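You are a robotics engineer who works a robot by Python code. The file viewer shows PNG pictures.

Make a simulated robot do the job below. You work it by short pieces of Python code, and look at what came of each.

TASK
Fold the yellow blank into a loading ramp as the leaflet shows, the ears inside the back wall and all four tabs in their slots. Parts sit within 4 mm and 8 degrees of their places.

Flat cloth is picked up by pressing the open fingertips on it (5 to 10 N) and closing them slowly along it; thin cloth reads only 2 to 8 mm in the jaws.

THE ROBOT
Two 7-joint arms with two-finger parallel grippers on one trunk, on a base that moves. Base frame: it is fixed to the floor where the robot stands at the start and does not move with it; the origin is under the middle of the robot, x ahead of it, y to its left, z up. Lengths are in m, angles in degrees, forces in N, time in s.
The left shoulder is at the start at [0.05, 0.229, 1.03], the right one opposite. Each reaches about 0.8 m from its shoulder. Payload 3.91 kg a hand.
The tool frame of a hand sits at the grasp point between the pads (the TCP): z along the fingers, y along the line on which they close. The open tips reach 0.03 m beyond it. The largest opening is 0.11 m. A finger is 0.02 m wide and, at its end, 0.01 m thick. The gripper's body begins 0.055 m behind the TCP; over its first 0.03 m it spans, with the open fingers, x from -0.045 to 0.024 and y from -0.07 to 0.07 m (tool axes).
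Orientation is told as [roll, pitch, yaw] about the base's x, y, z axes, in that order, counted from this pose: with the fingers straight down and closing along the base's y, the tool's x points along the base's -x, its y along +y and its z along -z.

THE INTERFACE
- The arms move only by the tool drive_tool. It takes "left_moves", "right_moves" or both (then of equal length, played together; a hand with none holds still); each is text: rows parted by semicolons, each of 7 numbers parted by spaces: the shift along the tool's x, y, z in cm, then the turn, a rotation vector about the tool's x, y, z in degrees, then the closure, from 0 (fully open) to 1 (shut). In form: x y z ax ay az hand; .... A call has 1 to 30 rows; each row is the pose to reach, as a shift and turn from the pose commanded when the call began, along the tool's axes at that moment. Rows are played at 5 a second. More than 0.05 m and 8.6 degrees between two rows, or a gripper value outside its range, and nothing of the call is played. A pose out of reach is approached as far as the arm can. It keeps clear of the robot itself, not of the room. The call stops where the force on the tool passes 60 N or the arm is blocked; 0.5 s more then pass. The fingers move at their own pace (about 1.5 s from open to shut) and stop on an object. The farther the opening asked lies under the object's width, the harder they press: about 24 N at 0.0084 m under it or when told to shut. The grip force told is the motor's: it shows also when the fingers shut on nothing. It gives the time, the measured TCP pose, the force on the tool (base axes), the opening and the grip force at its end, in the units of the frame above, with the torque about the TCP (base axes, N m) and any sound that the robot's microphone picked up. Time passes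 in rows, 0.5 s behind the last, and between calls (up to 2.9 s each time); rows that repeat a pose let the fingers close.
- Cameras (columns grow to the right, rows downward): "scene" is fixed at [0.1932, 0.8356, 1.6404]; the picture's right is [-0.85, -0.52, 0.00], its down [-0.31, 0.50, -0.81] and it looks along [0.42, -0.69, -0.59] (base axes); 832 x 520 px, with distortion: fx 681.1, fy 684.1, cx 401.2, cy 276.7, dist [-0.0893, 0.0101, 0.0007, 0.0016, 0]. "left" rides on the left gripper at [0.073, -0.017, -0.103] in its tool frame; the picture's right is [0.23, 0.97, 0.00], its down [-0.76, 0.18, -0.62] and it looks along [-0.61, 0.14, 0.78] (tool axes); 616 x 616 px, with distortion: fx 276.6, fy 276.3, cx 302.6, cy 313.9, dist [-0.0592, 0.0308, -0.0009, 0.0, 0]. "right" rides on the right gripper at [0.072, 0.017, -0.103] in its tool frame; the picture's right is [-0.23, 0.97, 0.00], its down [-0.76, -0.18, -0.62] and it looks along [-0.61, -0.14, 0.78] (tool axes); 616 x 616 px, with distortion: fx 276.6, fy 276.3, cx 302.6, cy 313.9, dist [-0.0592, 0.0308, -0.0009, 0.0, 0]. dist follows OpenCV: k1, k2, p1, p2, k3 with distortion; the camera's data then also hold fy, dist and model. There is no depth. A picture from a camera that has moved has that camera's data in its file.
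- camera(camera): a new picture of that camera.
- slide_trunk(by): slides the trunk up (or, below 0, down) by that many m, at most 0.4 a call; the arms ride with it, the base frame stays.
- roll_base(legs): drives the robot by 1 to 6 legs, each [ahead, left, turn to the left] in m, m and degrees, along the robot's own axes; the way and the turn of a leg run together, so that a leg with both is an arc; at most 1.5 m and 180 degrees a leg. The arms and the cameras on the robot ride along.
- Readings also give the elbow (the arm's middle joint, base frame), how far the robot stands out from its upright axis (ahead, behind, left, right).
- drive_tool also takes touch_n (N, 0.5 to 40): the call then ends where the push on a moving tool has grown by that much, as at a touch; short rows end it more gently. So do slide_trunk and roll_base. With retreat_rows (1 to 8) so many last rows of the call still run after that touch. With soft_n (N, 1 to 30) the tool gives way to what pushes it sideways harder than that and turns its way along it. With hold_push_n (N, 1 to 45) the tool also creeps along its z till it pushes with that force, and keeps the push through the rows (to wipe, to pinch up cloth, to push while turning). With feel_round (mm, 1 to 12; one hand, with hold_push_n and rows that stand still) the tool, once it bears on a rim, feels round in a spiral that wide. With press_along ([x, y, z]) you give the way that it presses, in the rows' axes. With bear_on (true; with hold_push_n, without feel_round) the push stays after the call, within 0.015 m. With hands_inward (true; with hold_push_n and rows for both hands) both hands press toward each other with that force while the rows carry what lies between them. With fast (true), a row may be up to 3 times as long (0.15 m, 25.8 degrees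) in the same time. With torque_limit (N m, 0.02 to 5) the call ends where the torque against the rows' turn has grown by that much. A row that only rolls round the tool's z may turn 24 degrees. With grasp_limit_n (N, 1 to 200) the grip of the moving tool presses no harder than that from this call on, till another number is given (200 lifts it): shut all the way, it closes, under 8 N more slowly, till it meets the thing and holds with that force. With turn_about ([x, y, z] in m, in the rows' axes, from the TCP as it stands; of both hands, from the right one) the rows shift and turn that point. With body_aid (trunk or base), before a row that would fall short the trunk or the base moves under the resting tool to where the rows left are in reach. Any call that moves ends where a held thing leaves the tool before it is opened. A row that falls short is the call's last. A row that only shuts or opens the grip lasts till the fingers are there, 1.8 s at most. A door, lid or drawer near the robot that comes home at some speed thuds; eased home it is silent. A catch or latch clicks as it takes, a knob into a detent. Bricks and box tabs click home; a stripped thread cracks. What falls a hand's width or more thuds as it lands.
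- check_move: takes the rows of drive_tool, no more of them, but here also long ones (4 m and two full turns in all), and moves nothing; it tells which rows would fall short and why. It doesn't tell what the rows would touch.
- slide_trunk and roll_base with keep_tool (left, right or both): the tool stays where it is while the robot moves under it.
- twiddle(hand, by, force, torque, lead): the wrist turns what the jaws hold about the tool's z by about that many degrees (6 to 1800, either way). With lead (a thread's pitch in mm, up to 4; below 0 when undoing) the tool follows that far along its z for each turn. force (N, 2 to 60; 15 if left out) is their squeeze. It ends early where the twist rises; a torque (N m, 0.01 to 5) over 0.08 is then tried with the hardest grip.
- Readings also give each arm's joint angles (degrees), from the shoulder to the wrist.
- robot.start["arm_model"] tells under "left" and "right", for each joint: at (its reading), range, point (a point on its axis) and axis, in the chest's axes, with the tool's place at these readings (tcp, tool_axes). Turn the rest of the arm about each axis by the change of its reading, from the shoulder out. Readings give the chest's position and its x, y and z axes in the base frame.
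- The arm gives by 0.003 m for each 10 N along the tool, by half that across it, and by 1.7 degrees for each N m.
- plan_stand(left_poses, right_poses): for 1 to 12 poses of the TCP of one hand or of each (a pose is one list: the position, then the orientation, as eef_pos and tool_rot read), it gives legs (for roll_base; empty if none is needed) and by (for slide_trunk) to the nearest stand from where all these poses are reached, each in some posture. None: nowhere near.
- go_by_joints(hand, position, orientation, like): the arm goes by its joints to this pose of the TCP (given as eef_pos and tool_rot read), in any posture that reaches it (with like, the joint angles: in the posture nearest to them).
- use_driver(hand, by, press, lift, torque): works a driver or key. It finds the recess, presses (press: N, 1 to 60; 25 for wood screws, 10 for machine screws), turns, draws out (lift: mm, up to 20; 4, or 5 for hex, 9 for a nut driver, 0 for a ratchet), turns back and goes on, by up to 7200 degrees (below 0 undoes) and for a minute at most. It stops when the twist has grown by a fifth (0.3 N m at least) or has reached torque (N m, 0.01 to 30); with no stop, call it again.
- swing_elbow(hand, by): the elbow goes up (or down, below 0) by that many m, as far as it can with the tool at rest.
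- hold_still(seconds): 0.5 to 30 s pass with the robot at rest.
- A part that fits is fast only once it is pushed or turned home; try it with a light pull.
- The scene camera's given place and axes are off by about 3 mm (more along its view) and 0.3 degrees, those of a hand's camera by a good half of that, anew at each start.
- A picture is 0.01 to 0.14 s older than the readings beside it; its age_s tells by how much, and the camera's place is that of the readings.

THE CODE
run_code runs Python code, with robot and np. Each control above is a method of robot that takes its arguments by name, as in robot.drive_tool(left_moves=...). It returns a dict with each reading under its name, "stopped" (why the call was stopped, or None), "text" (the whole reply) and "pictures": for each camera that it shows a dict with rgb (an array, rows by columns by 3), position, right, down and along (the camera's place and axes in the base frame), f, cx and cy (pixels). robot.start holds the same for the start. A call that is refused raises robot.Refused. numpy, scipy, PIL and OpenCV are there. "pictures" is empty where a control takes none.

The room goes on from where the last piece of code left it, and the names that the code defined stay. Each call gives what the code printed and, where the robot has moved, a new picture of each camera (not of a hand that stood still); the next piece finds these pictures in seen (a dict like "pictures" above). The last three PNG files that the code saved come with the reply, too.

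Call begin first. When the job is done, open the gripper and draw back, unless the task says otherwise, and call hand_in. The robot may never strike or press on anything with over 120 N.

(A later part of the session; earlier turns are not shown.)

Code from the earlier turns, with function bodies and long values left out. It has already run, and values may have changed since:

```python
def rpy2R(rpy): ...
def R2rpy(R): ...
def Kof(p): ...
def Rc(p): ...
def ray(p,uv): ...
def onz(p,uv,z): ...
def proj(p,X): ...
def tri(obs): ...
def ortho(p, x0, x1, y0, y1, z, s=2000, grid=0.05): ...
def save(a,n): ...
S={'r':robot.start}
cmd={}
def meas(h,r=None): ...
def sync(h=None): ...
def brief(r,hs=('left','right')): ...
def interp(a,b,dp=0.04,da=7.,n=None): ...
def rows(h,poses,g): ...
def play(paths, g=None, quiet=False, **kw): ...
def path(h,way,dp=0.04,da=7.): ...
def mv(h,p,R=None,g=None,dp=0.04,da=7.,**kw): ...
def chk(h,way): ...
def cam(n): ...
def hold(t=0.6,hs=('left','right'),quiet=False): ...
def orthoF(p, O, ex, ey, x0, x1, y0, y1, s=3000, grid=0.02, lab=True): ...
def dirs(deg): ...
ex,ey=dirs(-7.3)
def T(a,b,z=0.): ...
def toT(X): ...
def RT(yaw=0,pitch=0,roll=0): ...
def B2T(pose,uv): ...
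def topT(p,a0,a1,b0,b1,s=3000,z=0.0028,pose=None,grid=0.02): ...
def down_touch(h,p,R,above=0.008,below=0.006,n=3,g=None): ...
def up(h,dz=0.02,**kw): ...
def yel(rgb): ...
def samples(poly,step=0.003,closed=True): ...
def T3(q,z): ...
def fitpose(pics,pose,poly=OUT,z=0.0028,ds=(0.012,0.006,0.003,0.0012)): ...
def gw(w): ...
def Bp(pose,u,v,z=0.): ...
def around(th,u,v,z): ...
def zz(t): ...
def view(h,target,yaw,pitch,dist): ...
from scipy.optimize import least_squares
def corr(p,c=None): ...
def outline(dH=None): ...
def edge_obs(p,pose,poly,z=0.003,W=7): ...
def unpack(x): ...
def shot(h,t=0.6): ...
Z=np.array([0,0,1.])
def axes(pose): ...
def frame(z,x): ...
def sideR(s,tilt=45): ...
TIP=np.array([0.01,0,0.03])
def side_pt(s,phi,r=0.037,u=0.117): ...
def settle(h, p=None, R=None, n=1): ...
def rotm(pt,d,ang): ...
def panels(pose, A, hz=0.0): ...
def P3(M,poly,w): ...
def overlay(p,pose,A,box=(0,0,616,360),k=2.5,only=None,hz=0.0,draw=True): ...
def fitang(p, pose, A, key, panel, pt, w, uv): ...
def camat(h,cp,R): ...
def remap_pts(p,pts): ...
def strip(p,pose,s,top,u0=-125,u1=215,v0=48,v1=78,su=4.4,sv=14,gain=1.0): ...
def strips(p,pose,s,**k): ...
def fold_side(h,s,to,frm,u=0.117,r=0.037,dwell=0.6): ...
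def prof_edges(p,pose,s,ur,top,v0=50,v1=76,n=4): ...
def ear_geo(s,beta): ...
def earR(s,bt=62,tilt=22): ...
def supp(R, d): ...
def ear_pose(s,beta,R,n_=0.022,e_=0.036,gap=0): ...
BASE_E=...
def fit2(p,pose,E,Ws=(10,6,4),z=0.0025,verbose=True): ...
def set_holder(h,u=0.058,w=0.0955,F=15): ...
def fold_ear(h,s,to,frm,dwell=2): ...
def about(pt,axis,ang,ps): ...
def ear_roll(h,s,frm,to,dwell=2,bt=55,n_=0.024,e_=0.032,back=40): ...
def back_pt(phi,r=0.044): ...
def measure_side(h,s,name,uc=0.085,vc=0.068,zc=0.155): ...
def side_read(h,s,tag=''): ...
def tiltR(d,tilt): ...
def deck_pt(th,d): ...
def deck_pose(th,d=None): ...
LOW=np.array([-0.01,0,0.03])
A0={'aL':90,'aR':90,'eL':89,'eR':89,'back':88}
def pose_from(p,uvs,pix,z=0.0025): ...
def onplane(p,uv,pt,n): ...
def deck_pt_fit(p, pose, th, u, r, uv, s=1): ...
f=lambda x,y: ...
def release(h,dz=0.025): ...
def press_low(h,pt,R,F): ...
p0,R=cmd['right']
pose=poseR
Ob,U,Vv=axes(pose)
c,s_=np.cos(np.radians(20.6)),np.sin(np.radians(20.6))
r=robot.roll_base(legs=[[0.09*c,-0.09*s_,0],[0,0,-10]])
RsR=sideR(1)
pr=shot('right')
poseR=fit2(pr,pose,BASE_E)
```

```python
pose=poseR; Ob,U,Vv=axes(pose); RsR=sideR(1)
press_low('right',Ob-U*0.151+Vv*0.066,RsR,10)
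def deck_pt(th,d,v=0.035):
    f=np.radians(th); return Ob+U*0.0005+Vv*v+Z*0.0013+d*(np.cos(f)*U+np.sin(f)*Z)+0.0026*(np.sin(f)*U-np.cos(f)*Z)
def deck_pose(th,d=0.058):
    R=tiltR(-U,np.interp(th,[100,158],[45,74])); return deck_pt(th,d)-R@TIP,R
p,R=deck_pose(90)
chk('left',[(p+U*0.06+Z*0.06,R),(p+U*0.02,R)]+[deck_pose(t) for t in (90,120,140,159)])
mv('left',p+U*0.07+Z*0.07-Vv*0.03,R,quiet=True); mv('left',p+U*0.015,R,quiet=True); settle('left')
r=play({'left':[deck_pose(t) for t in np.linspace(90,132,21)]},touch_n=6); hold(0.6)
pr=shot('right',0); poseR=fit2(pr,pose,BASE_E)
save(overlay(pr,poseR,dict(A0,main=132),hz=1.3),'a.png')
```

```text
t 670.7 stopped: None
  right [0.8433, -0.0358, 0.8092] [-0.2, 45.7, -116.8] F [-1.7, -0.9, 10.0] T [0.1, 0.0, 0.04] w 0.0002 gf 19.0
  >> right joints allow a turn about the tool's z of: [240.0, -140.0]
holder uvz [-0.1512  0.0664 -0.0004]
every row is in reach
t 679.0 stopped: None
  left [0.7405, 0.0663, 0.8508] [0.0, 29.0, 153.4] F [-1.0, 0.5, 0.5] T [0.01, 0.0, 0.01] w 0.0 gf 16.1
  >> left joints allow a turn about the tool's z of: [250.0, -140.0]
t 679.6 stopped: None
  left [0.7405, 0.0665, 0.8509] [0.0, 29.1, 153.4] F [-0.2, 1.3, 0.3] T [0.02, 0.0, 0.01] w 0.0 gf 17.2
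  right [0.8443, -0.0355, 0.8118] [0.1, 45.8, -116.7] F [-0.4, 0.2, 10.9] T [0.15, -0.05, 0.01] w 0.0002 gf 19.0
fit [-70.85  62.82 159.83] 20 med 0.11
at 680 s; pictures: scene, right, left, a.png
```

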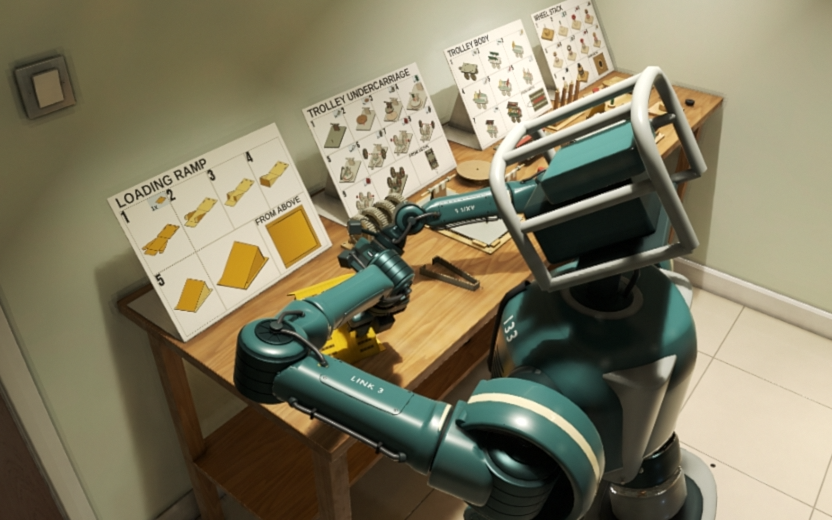

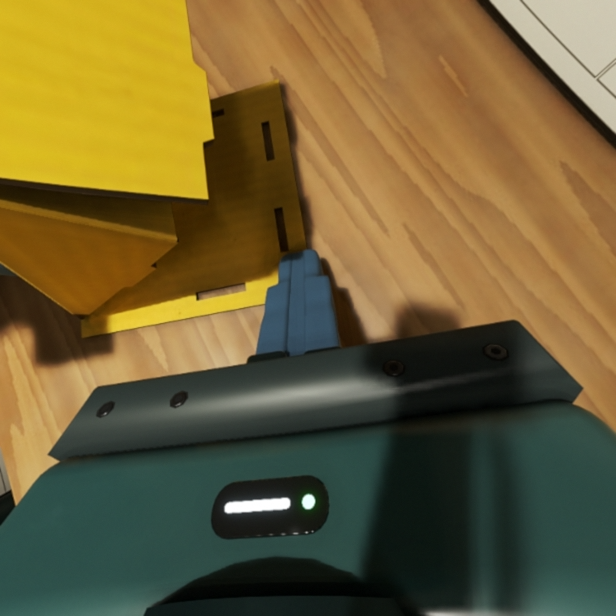

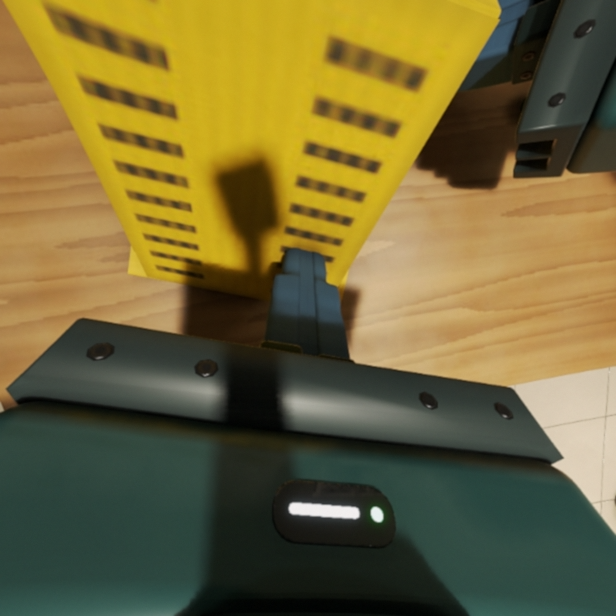

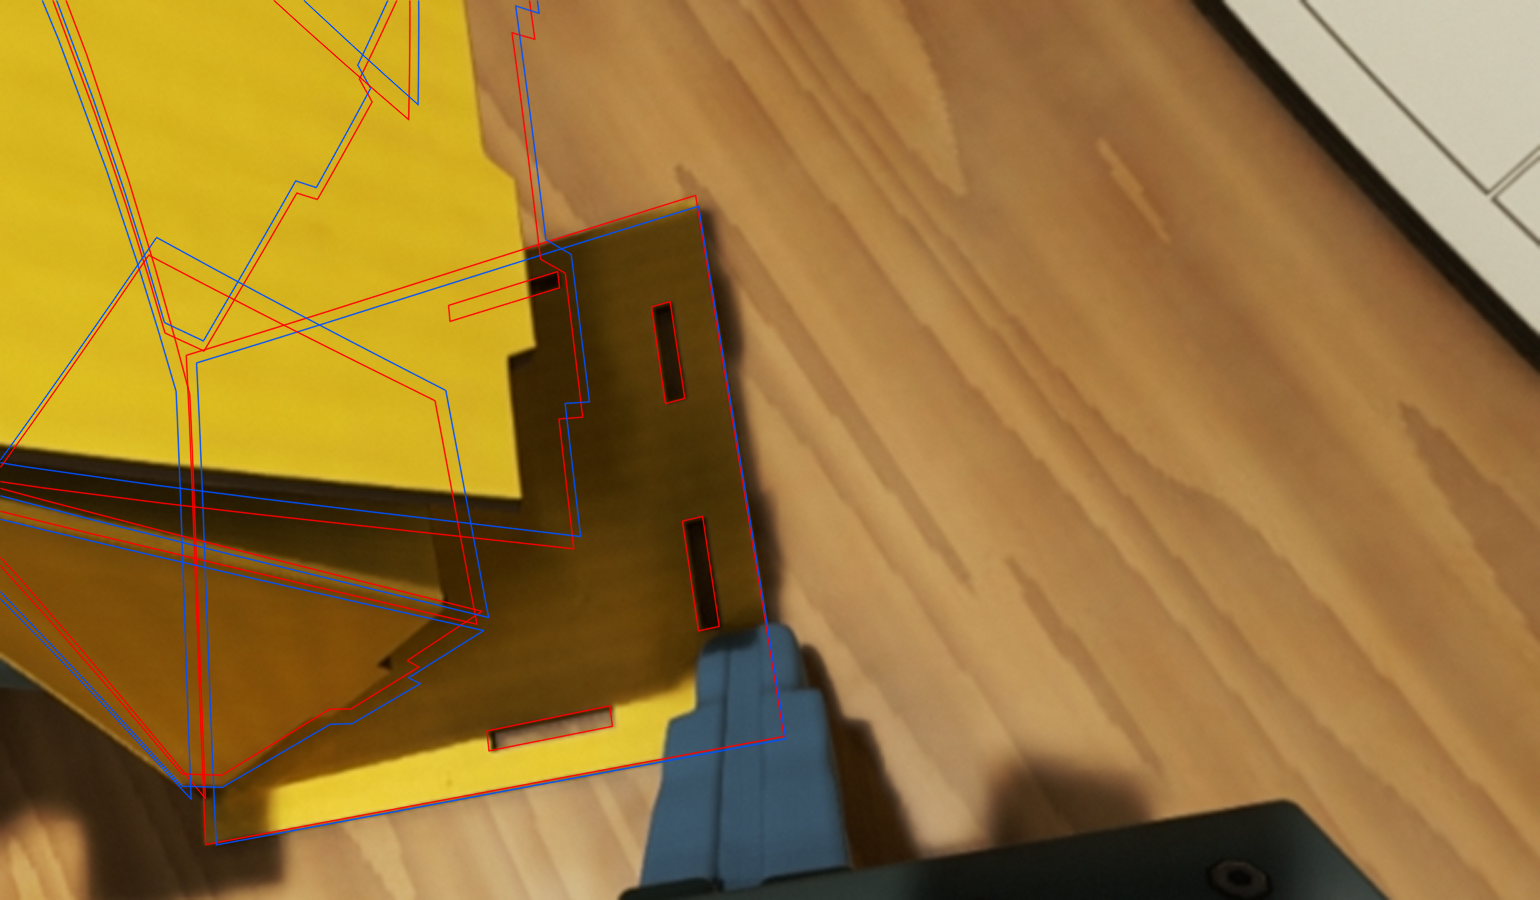

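```python
def fit_main(p,pose,uv,pt=(127.9,109.2),panel='sideR',w=-1.2,A=None):
    def e(x): return proj(p,P3(panels(pose,dict(A or A0,main=x[0]),hz=1.3)[panel][0],[pt],w))[0]-uv
    o=least_squares(e,[140.]); return o.x.round(1),o.fun.round(1)
print(fit_main(pr,poseR,np.array([441,603])/2.5))
r=play({'left':[deck_pose(t) for t in np.linspace(133.5,147,10)]},touch_n=5); hold(0.6)
pr=shot('right',0); poseR=fit2(pr,poseR,BASE_E)
save(overlay(pr,poseR,dict(A0,main=144),hz=1.3,box=(40,40,400,360),k=3.5),'a.png')
```

```text
(array([129.2]), array([-1.2,  6.1]))
t 682.0 stopped: None
  left [0.7537, 0.0616, 0.8444] [-0.1, 21.8, 153.3] F [-1.1, -0.8, 1.1] T [-0.04, 0.0, 0.0] w 0.0 gf 17.1
  >> left joints allow a turn about the tool's z of: [230.0, -110.0]
t 682.6 stopped: None
  left [0.7537, 0.0617, 0.8442] [-0.1, 21.9, 153.3] F [-0.4, -0.4, 1.2] T [-0.02, -0.01, -0.04] w 0.0 gf 17.4
  right [0.8443, -0.0355, 0.8118] [0.1, 45.8, -116.7] F [0.2, -0.3, 10.1] T [0.1, -0.11, -0.02] w 0.0002 gf 19.1
fit [-69.48  64.12 159.22] 20 med 0.12
at 683 s; pictures: scene, left, a.png
```

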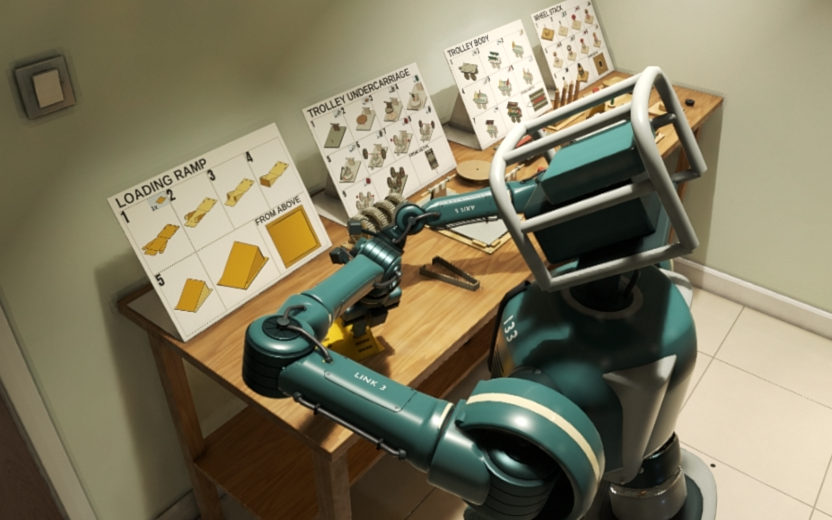

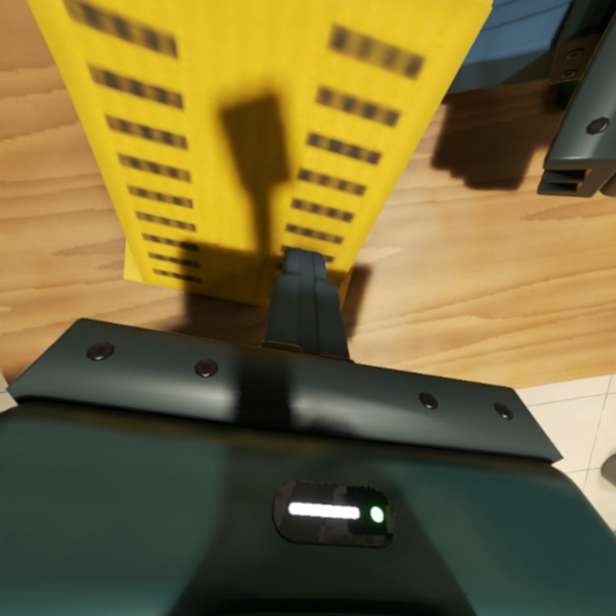

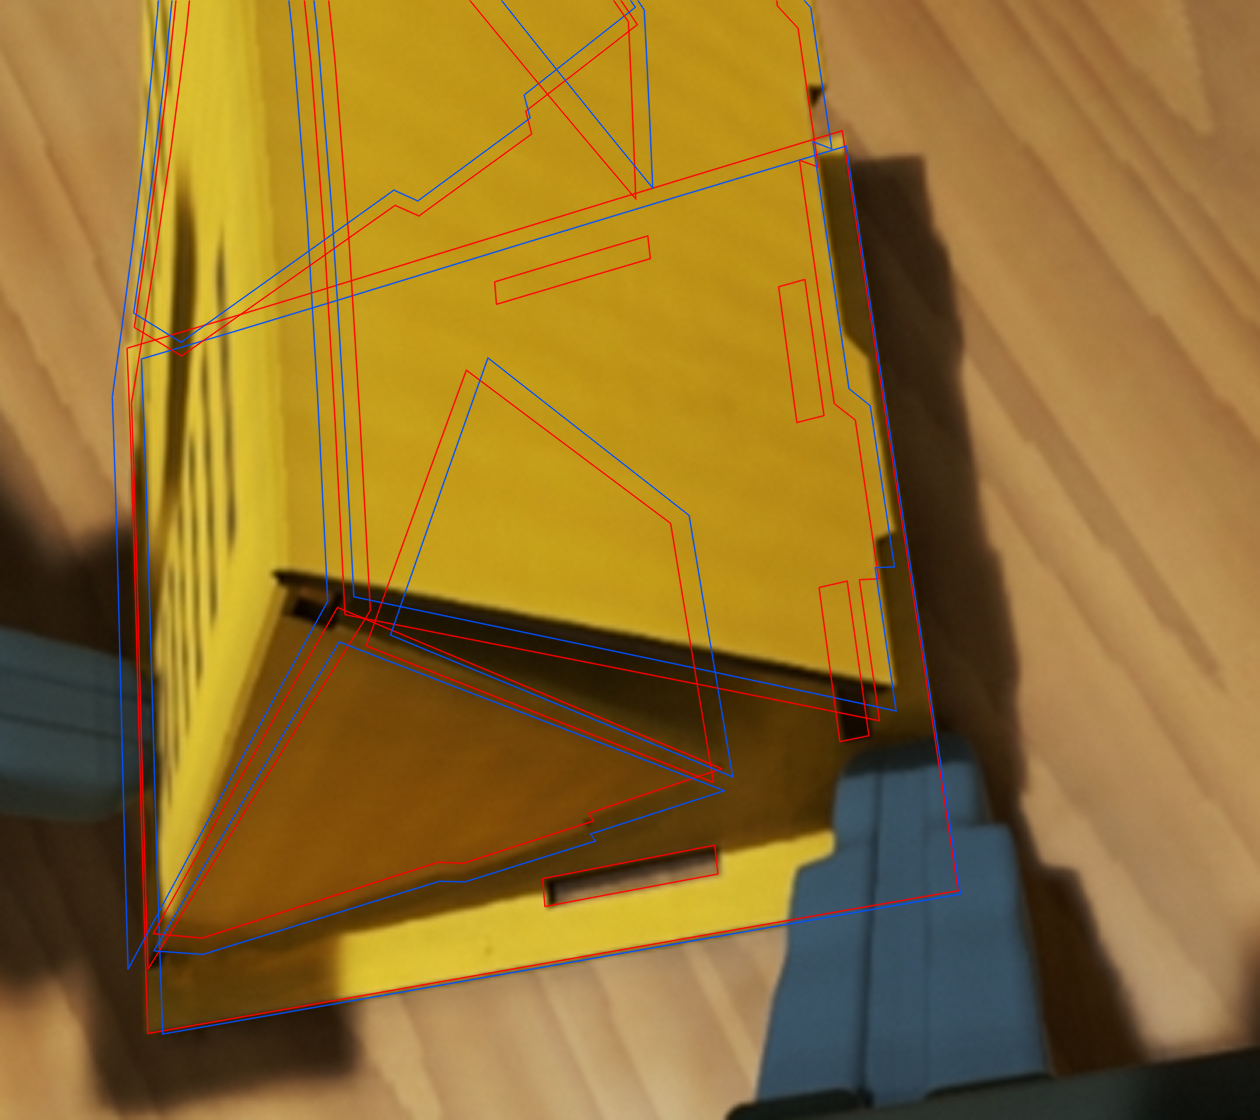

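```python
r=play({'left':[deck_pose(t) for t in np.linspace(148,151.5,4)]},touch_n=5); hold(8)
pr=shot('right',0); poseR=fit2(pr,poseR,BASE_E)
save(overlay(pr,poseR,dict(A0,main=146),hz=1.3,box=(40,40,400,360),k=3.5),'a.png')
```

```text
t 684.0 stopped: None
  left [0.7558, 0.0605, 0.8394] [0.1, 19.5, 153.4] F [1.5, 0.5, 1.5] T [-0.01, -0.01, 0.0] w 0.0 gf 16.9
  >> left joints allow a turn about the tool's z of: [230.0, -110.0]
t 692.0 stopped: None
  left [0.7556, 0.0603, 0.8393] [0.1, 19.5, 153.4] F [-0.2, -0.4, 0.7] T [-0.01, 0.0, 0.0] w 0.0 gf 17.0
  right [0.8443, -0.0355, 0.8118] [0.1, 45.8, -116.7] F [0.2, 0.5, 9.6] T [0.12, -0.06, -0.01] w 0.0002 gf 18.3
fit [-66.45  62.73 159.31] 28 med 0.09
at 692 s; pictures: scene, left, a.png
```

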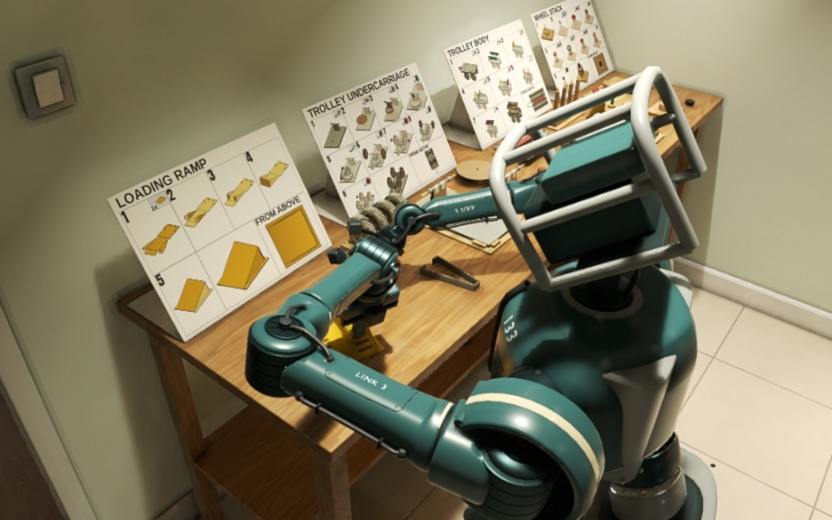

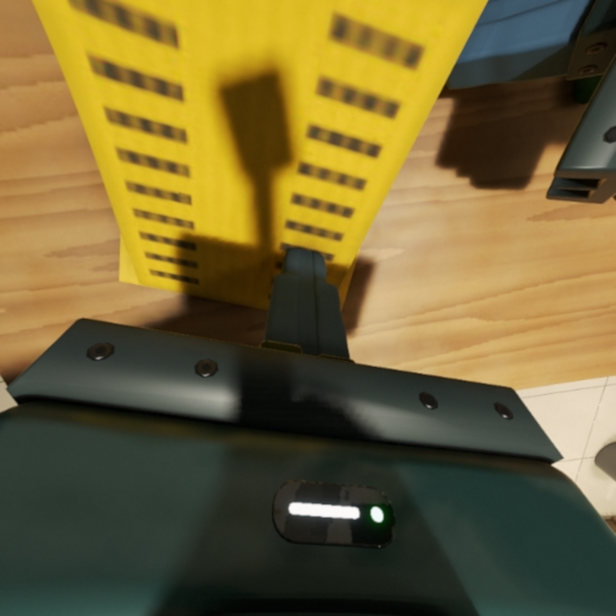

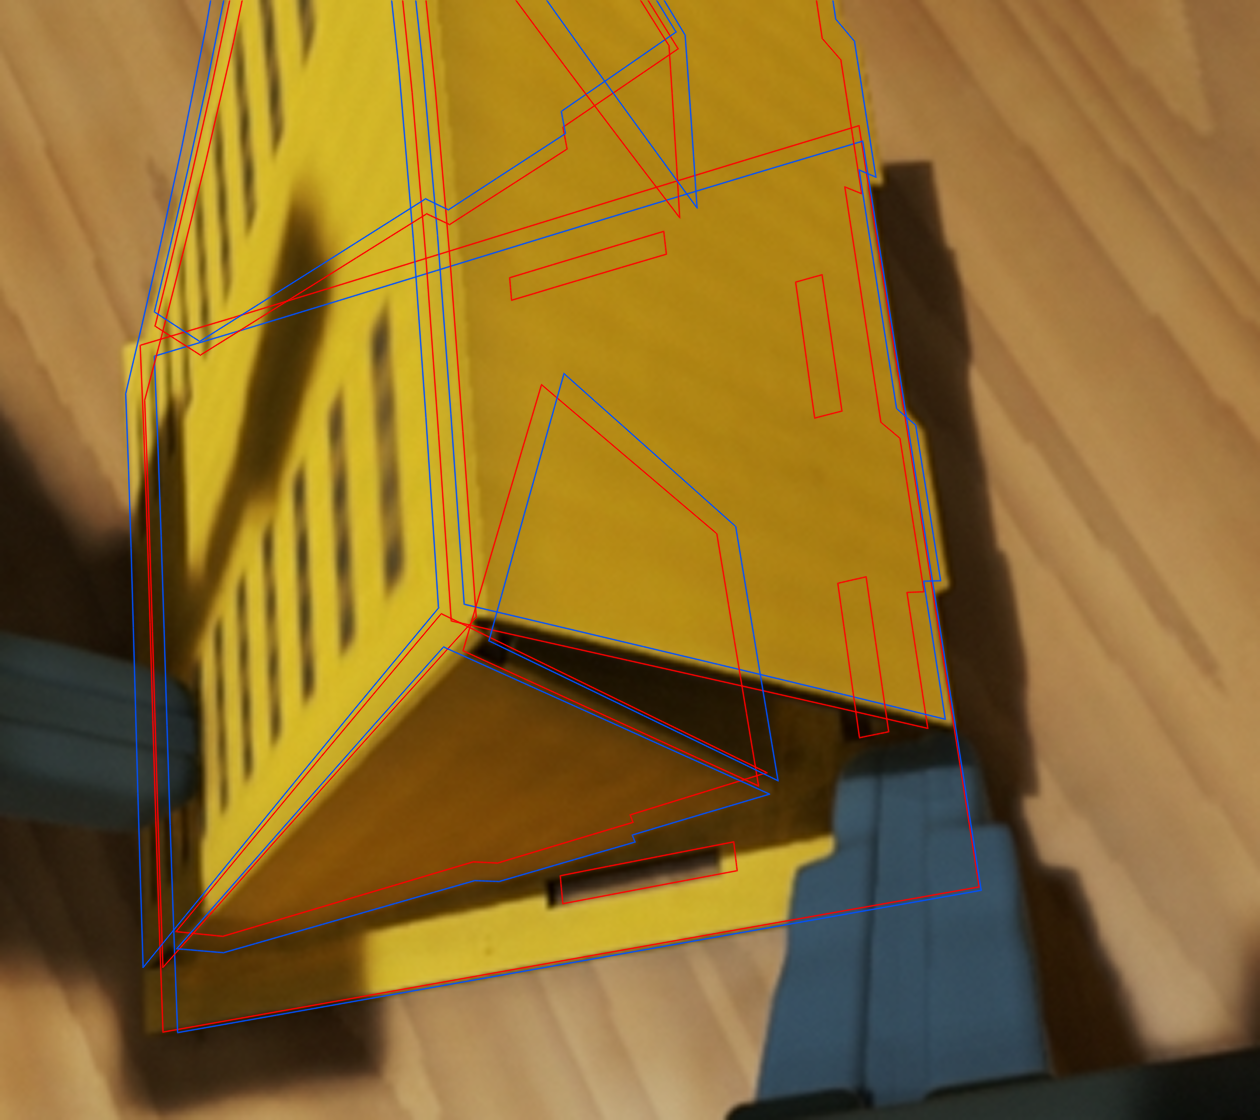

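```python
pose=(-0.0693,0.0640,159.25); Ob,U,Vv=axes(pose)
sync('right'); z0=cmd['right'][0][2]
for i in range(8):
    play({'right':[(cmd['right'][0]+Z*0.002,cmd['right'][1])]},quiet=True); r=hold(0.6,quiet=True)
    dz=r['right_eef_pos'][2]-z0; print(i,round(dz,4),r['right_wrist_force'],r['left_wrist_force'])
    if dz>0.002 and r['right_wrist_force'][2]<1.5: break
sync('right')
mv('right',cmd['right'][0]+Vv*0.035+Z*0.003,None,dp=0.005,quiet=True); hold(0.6)
pr=shot('right',0)
save(overlay(pr,pose,dict(A0,main=147.5),hz=1.3,box=(40,0,400,320),k=3.5),'a.png')
```

```text
0 0.0002 [-0.4, -0.5, 7.1] [-1.0, 1.6, 0.7]
1 -0.0013 [1.1, 0.9, 5.0] [0.5, 0.5, 1.2]
2 -0.0012 [1.4, -0.3, 2.9] [-0.1, 1.2, 1.0]
3 0.0015 [-0.2, 0.8, -0.4] [-0.5, -0.6, 1.3]
4 0.0019 [-0.6, -0.5, -0.3] [-0.9, 0.4, -0.1]
5 0.0044 [-0.3, -0.2, 0.5] [-0.2, 0.0, 0.9]
t 701.1 stopped: None
  left [0.7561, 0.0602, 0.8389] [0.1, 19.4, 153.4] F [0.6, 0.9, 0.9] T [0.01, -0.03, 0.03] w 0.0 gf 16.3
  right [0.8278, -0.0649, 0.821] [-0.4, 45.1, -117.0] F [0.2, 0.3, 0.0] T [-0.02, -0.01, 0.01] w 0.0002 gf 19.4
at 701 s; pictures: scene, right, a.png
```

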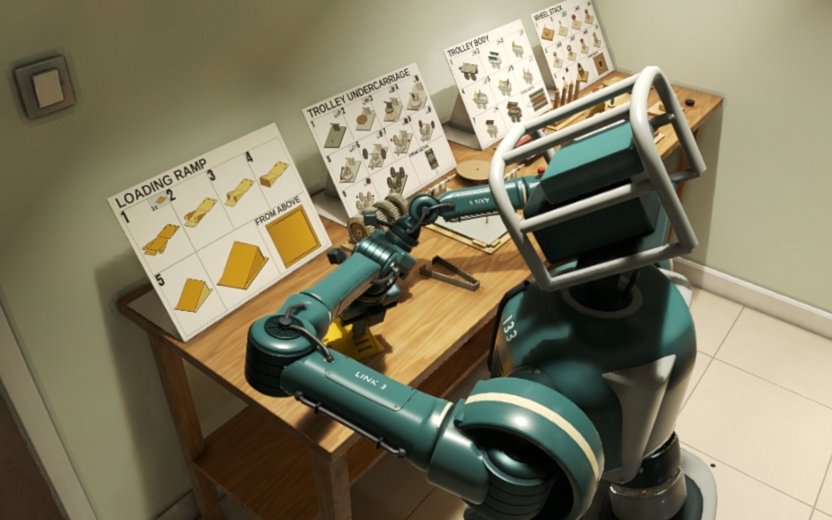

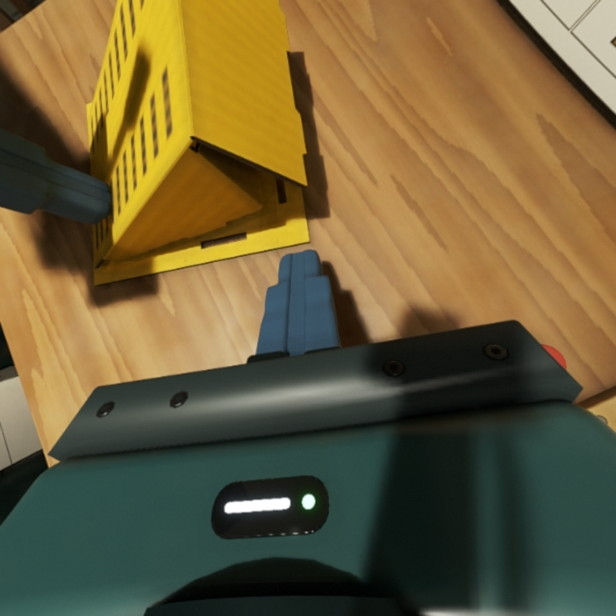

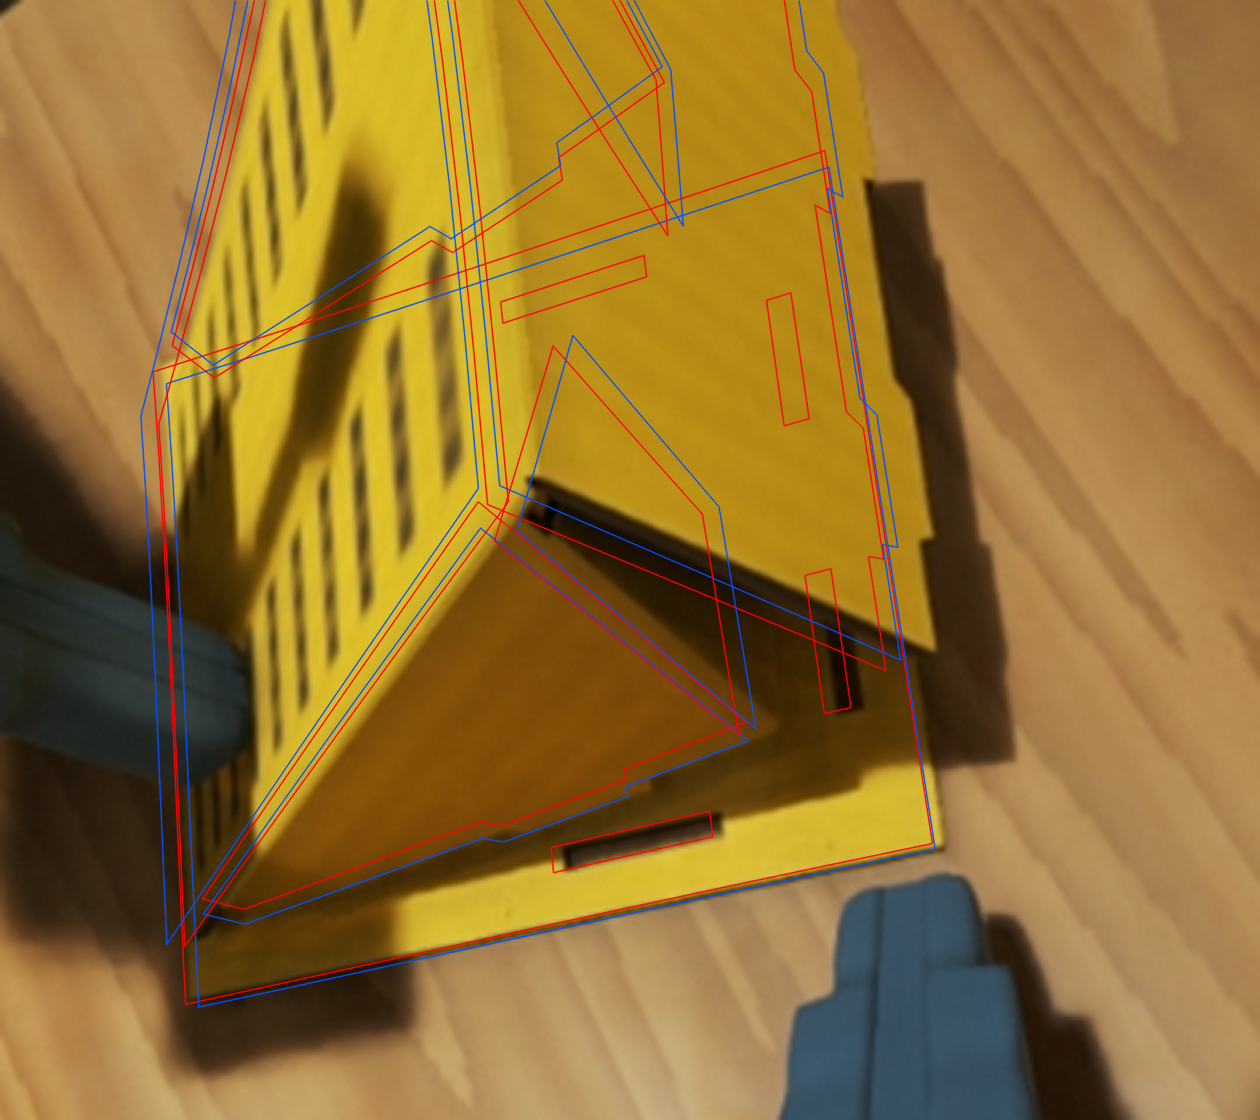

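```python
pose=(-0.0675,0.0632,159.25); Ob,U,Vv=axes(pose)
ps_=np.radians(35); Rp=tiltR(-Vv*np.cos(ps_)+U*np.sin(ps_),50)
def push_pose(u,z,v=0.035):
    # the fingertips' nearest corner on the plane u ; z = height of the tip's centre above the table
    c=Ob+U*(u-supp(Rp,U))+Vv*v+Z*(z-0.0015); return c-Rp[:,2]*0.02,Rp
chk('right',[(push_pose(-0.185,0.07,0.10)[0],Rp),push_pose(-0.18,0.036),push_pose(-0.14,0.022)])
mv('right',cmd['right'][0]+Z*0.05,None,quiet=True)
mv('right',*push_pose(-0.185,0.07,0.10),quiet=True)
mv('right',*push_pose(-0.180,0.040),dp=0.02,quiet=True); settle('right')
cl=cmd['left']
play({'left':interp(cl,(cl[0]-Z*0.0042,cl[1]),n=5)},quiet=True); hold(0.8)
pr=shot('right',0)
save(overlay(pr,pose,dict(A0,main=152),hz=1.3,box=(60,40,460,340),k=3.5,draw=False),'a.png')
save(overlay(pr,pose,dict(A0,main=152),hz=1.3,box=(60,40,460,340),k=3.5,only=['base','slot','back','sideR']),'b.png')
```

```text
every row is in reach
t 708.5 stopped: None
  left [0.7563, 0.0603, 0.8345] [0.2, 19.4, 153.4] F [0.0, -0.1, 1.0] T [0.02, 0.0, 0.02] w 0.0 gf 17.2
  right [0.9072, -0.03, 0.8358] [-0.2, 40.0, -83.2] F [0.1, -0.3, -0.1] T [-0.04, 0.02, -0.01] w 0.0002 gf 18.7
at 709 s; pictures: scene, right, left, a.png, b.png
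```

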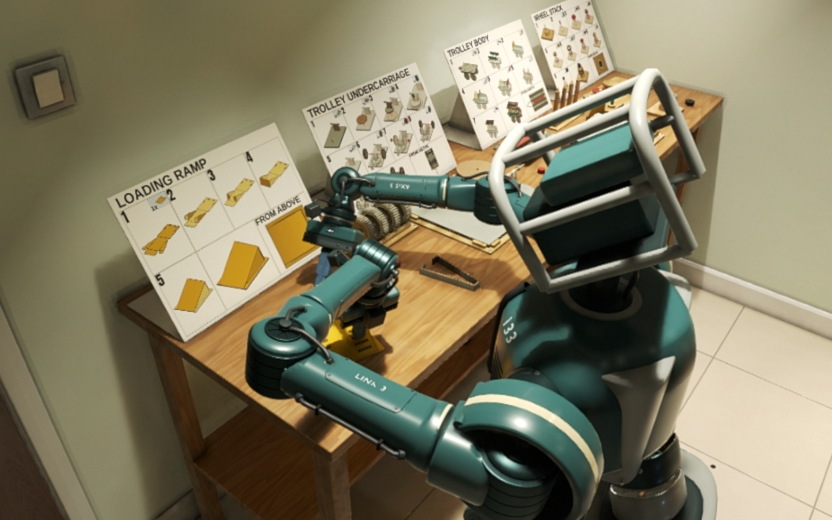

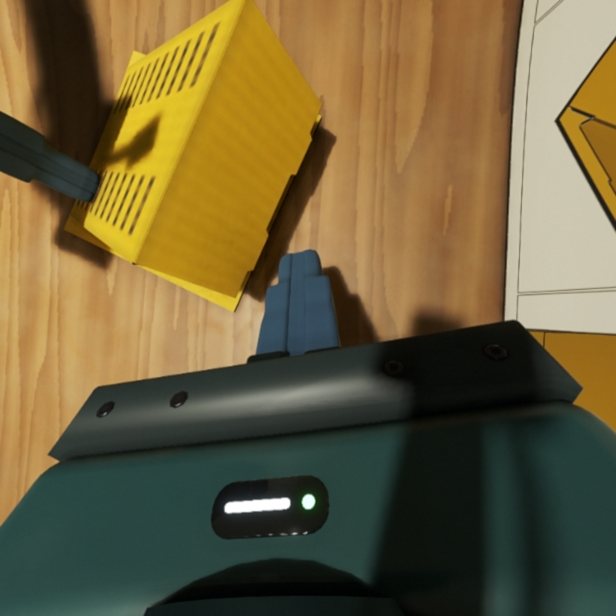

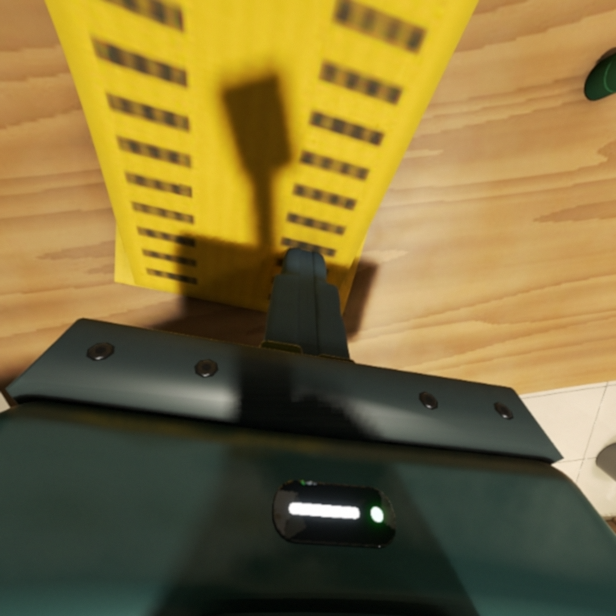

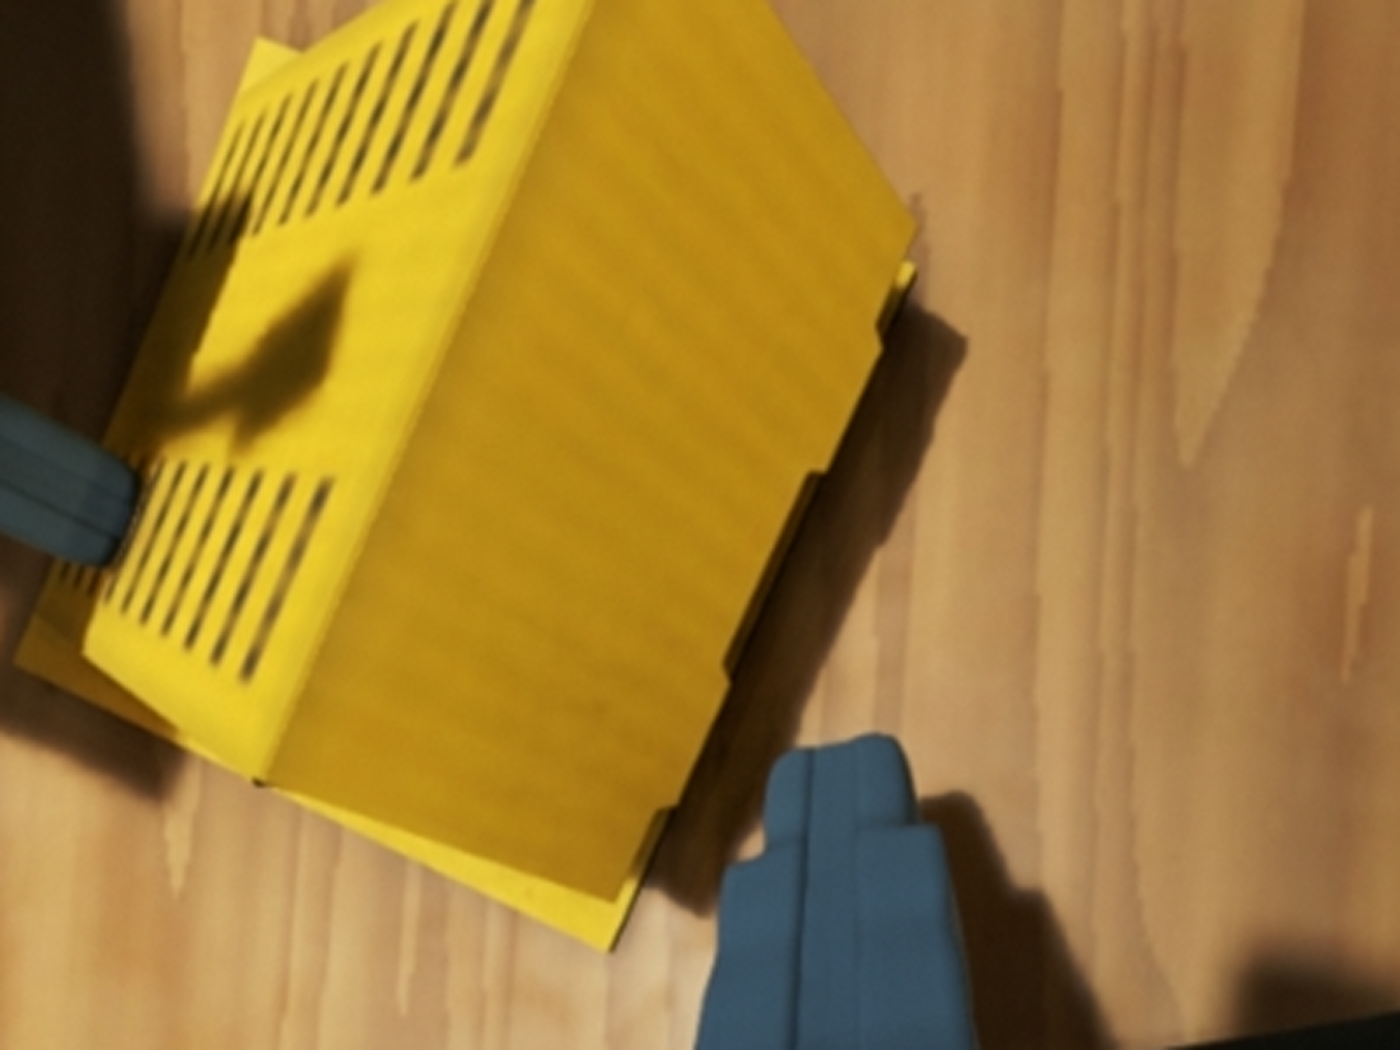

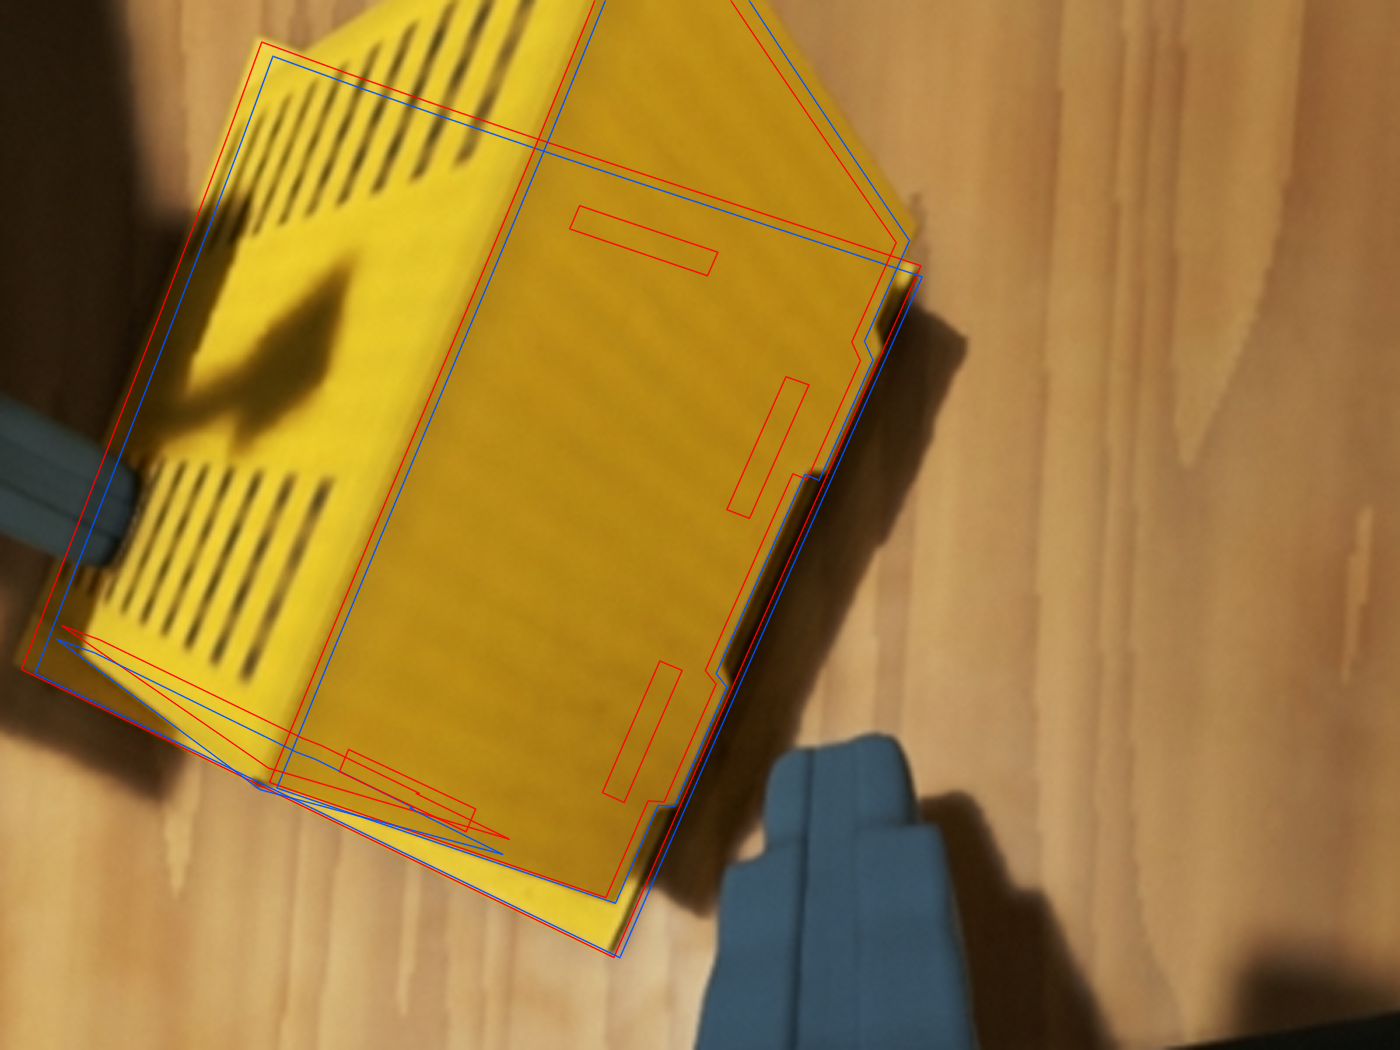

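```python
def fit_pts(p,pts,x0,free=(0,1,2,3,4),k=3.5,off=(60,40)):
    x0=np.array(x0,float); free=list(free)
    def full(y): x=x0.copy(); x[free]=y; return x
    def e(y):
        x=full(y); Pn=panels((x[0]/1000,x[1]/1000,x[2]),dict(A0,main=x[3],back=x[4]),hz=1.3)
        return np.concatenate([proj(p,P3(Pn[n][0],[q],w))[0]-(np.array(uv)/k-.5+off) for n,q,w,uv in pts])
    o=least_squares(e,x0[free]); x=full(o.x); print('fit',x.round(2),'res',o.fun.round(1)); return x
X=fit_pts(pr,[('base',(0.5,-72.2),1.3,(258,37)),('base',(0.5,72.2),1.3,(15,663)),('base',(-155,72.2),1.3,(608,950)),('base',(-155,-72.2),1.3,(914,265)),('back',(206.5,60),-1.3,(614,903)),('back',(206.5,-60),-1.3,(918,229)),('deck',(152,60),-1.3,(258,781))],[-67.5,63.2,159.25,152,88])
pose=(X[0]/1000,X[1]/1000,X[2]); Ob,U,Vv=axes(pose); sync('right')
mv('right',*push_pose(-0.162,0.036),dp=0.005,quiet=True)
r=mv('right',*push_pose(-0.1455,0.036),dp=0.002,touch_n=5); hold(0.8)
pr=shot('right',0)
save(overlay(pr,pose,dict(A0,main=152,back=104),hz=1.3,box=(100,60,460,360),k=3.5,draw=False),'a.png')
save(overlay(pr,pose,dict(A0,main=152,back=104),hz=1.3,box=(100,60,460,360),k=3.5,only=['base','slot','back','sideR']),'b.png')
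```

```text
fit [-68.78  64.39 159.12 152.02  84.3 ] res [-0.1  0.5  0.8  0.1 -0.2  0.4  0.1 -0.4  1.   0.2 -0.4  1.2 -0.6 -1.4]
t 712.3 stopped: None
  right [0.8746, -0.0123, 0.8324] [0.4, 39.7, -82.9] F [0.6, -1.9, -0.9] T [-0.04, -0.06, 0.0] w 0.0002 gf 19.0
  >> right joints allow a turn about the tool's z of: [270.0, -100.0]
t 713.1 stopped: None
  left [0.7556, 0.0612, 0.8359] [0.1, 19.4, 153.3] F [-1.5, 1.8, 2.7] T [-0.01, 0.0, 0.02] w 0.0 gf 16.8
  right [0.8746, -0.0122, 0.8324] [0.4, 39.7, -82.9] F [0.8, -0.6, -0.2] T [-0.04, -0.02, -0.02] w 0.0002 gf 19.1
at 713 s; pictures: scene, right, a.png, b.png
```

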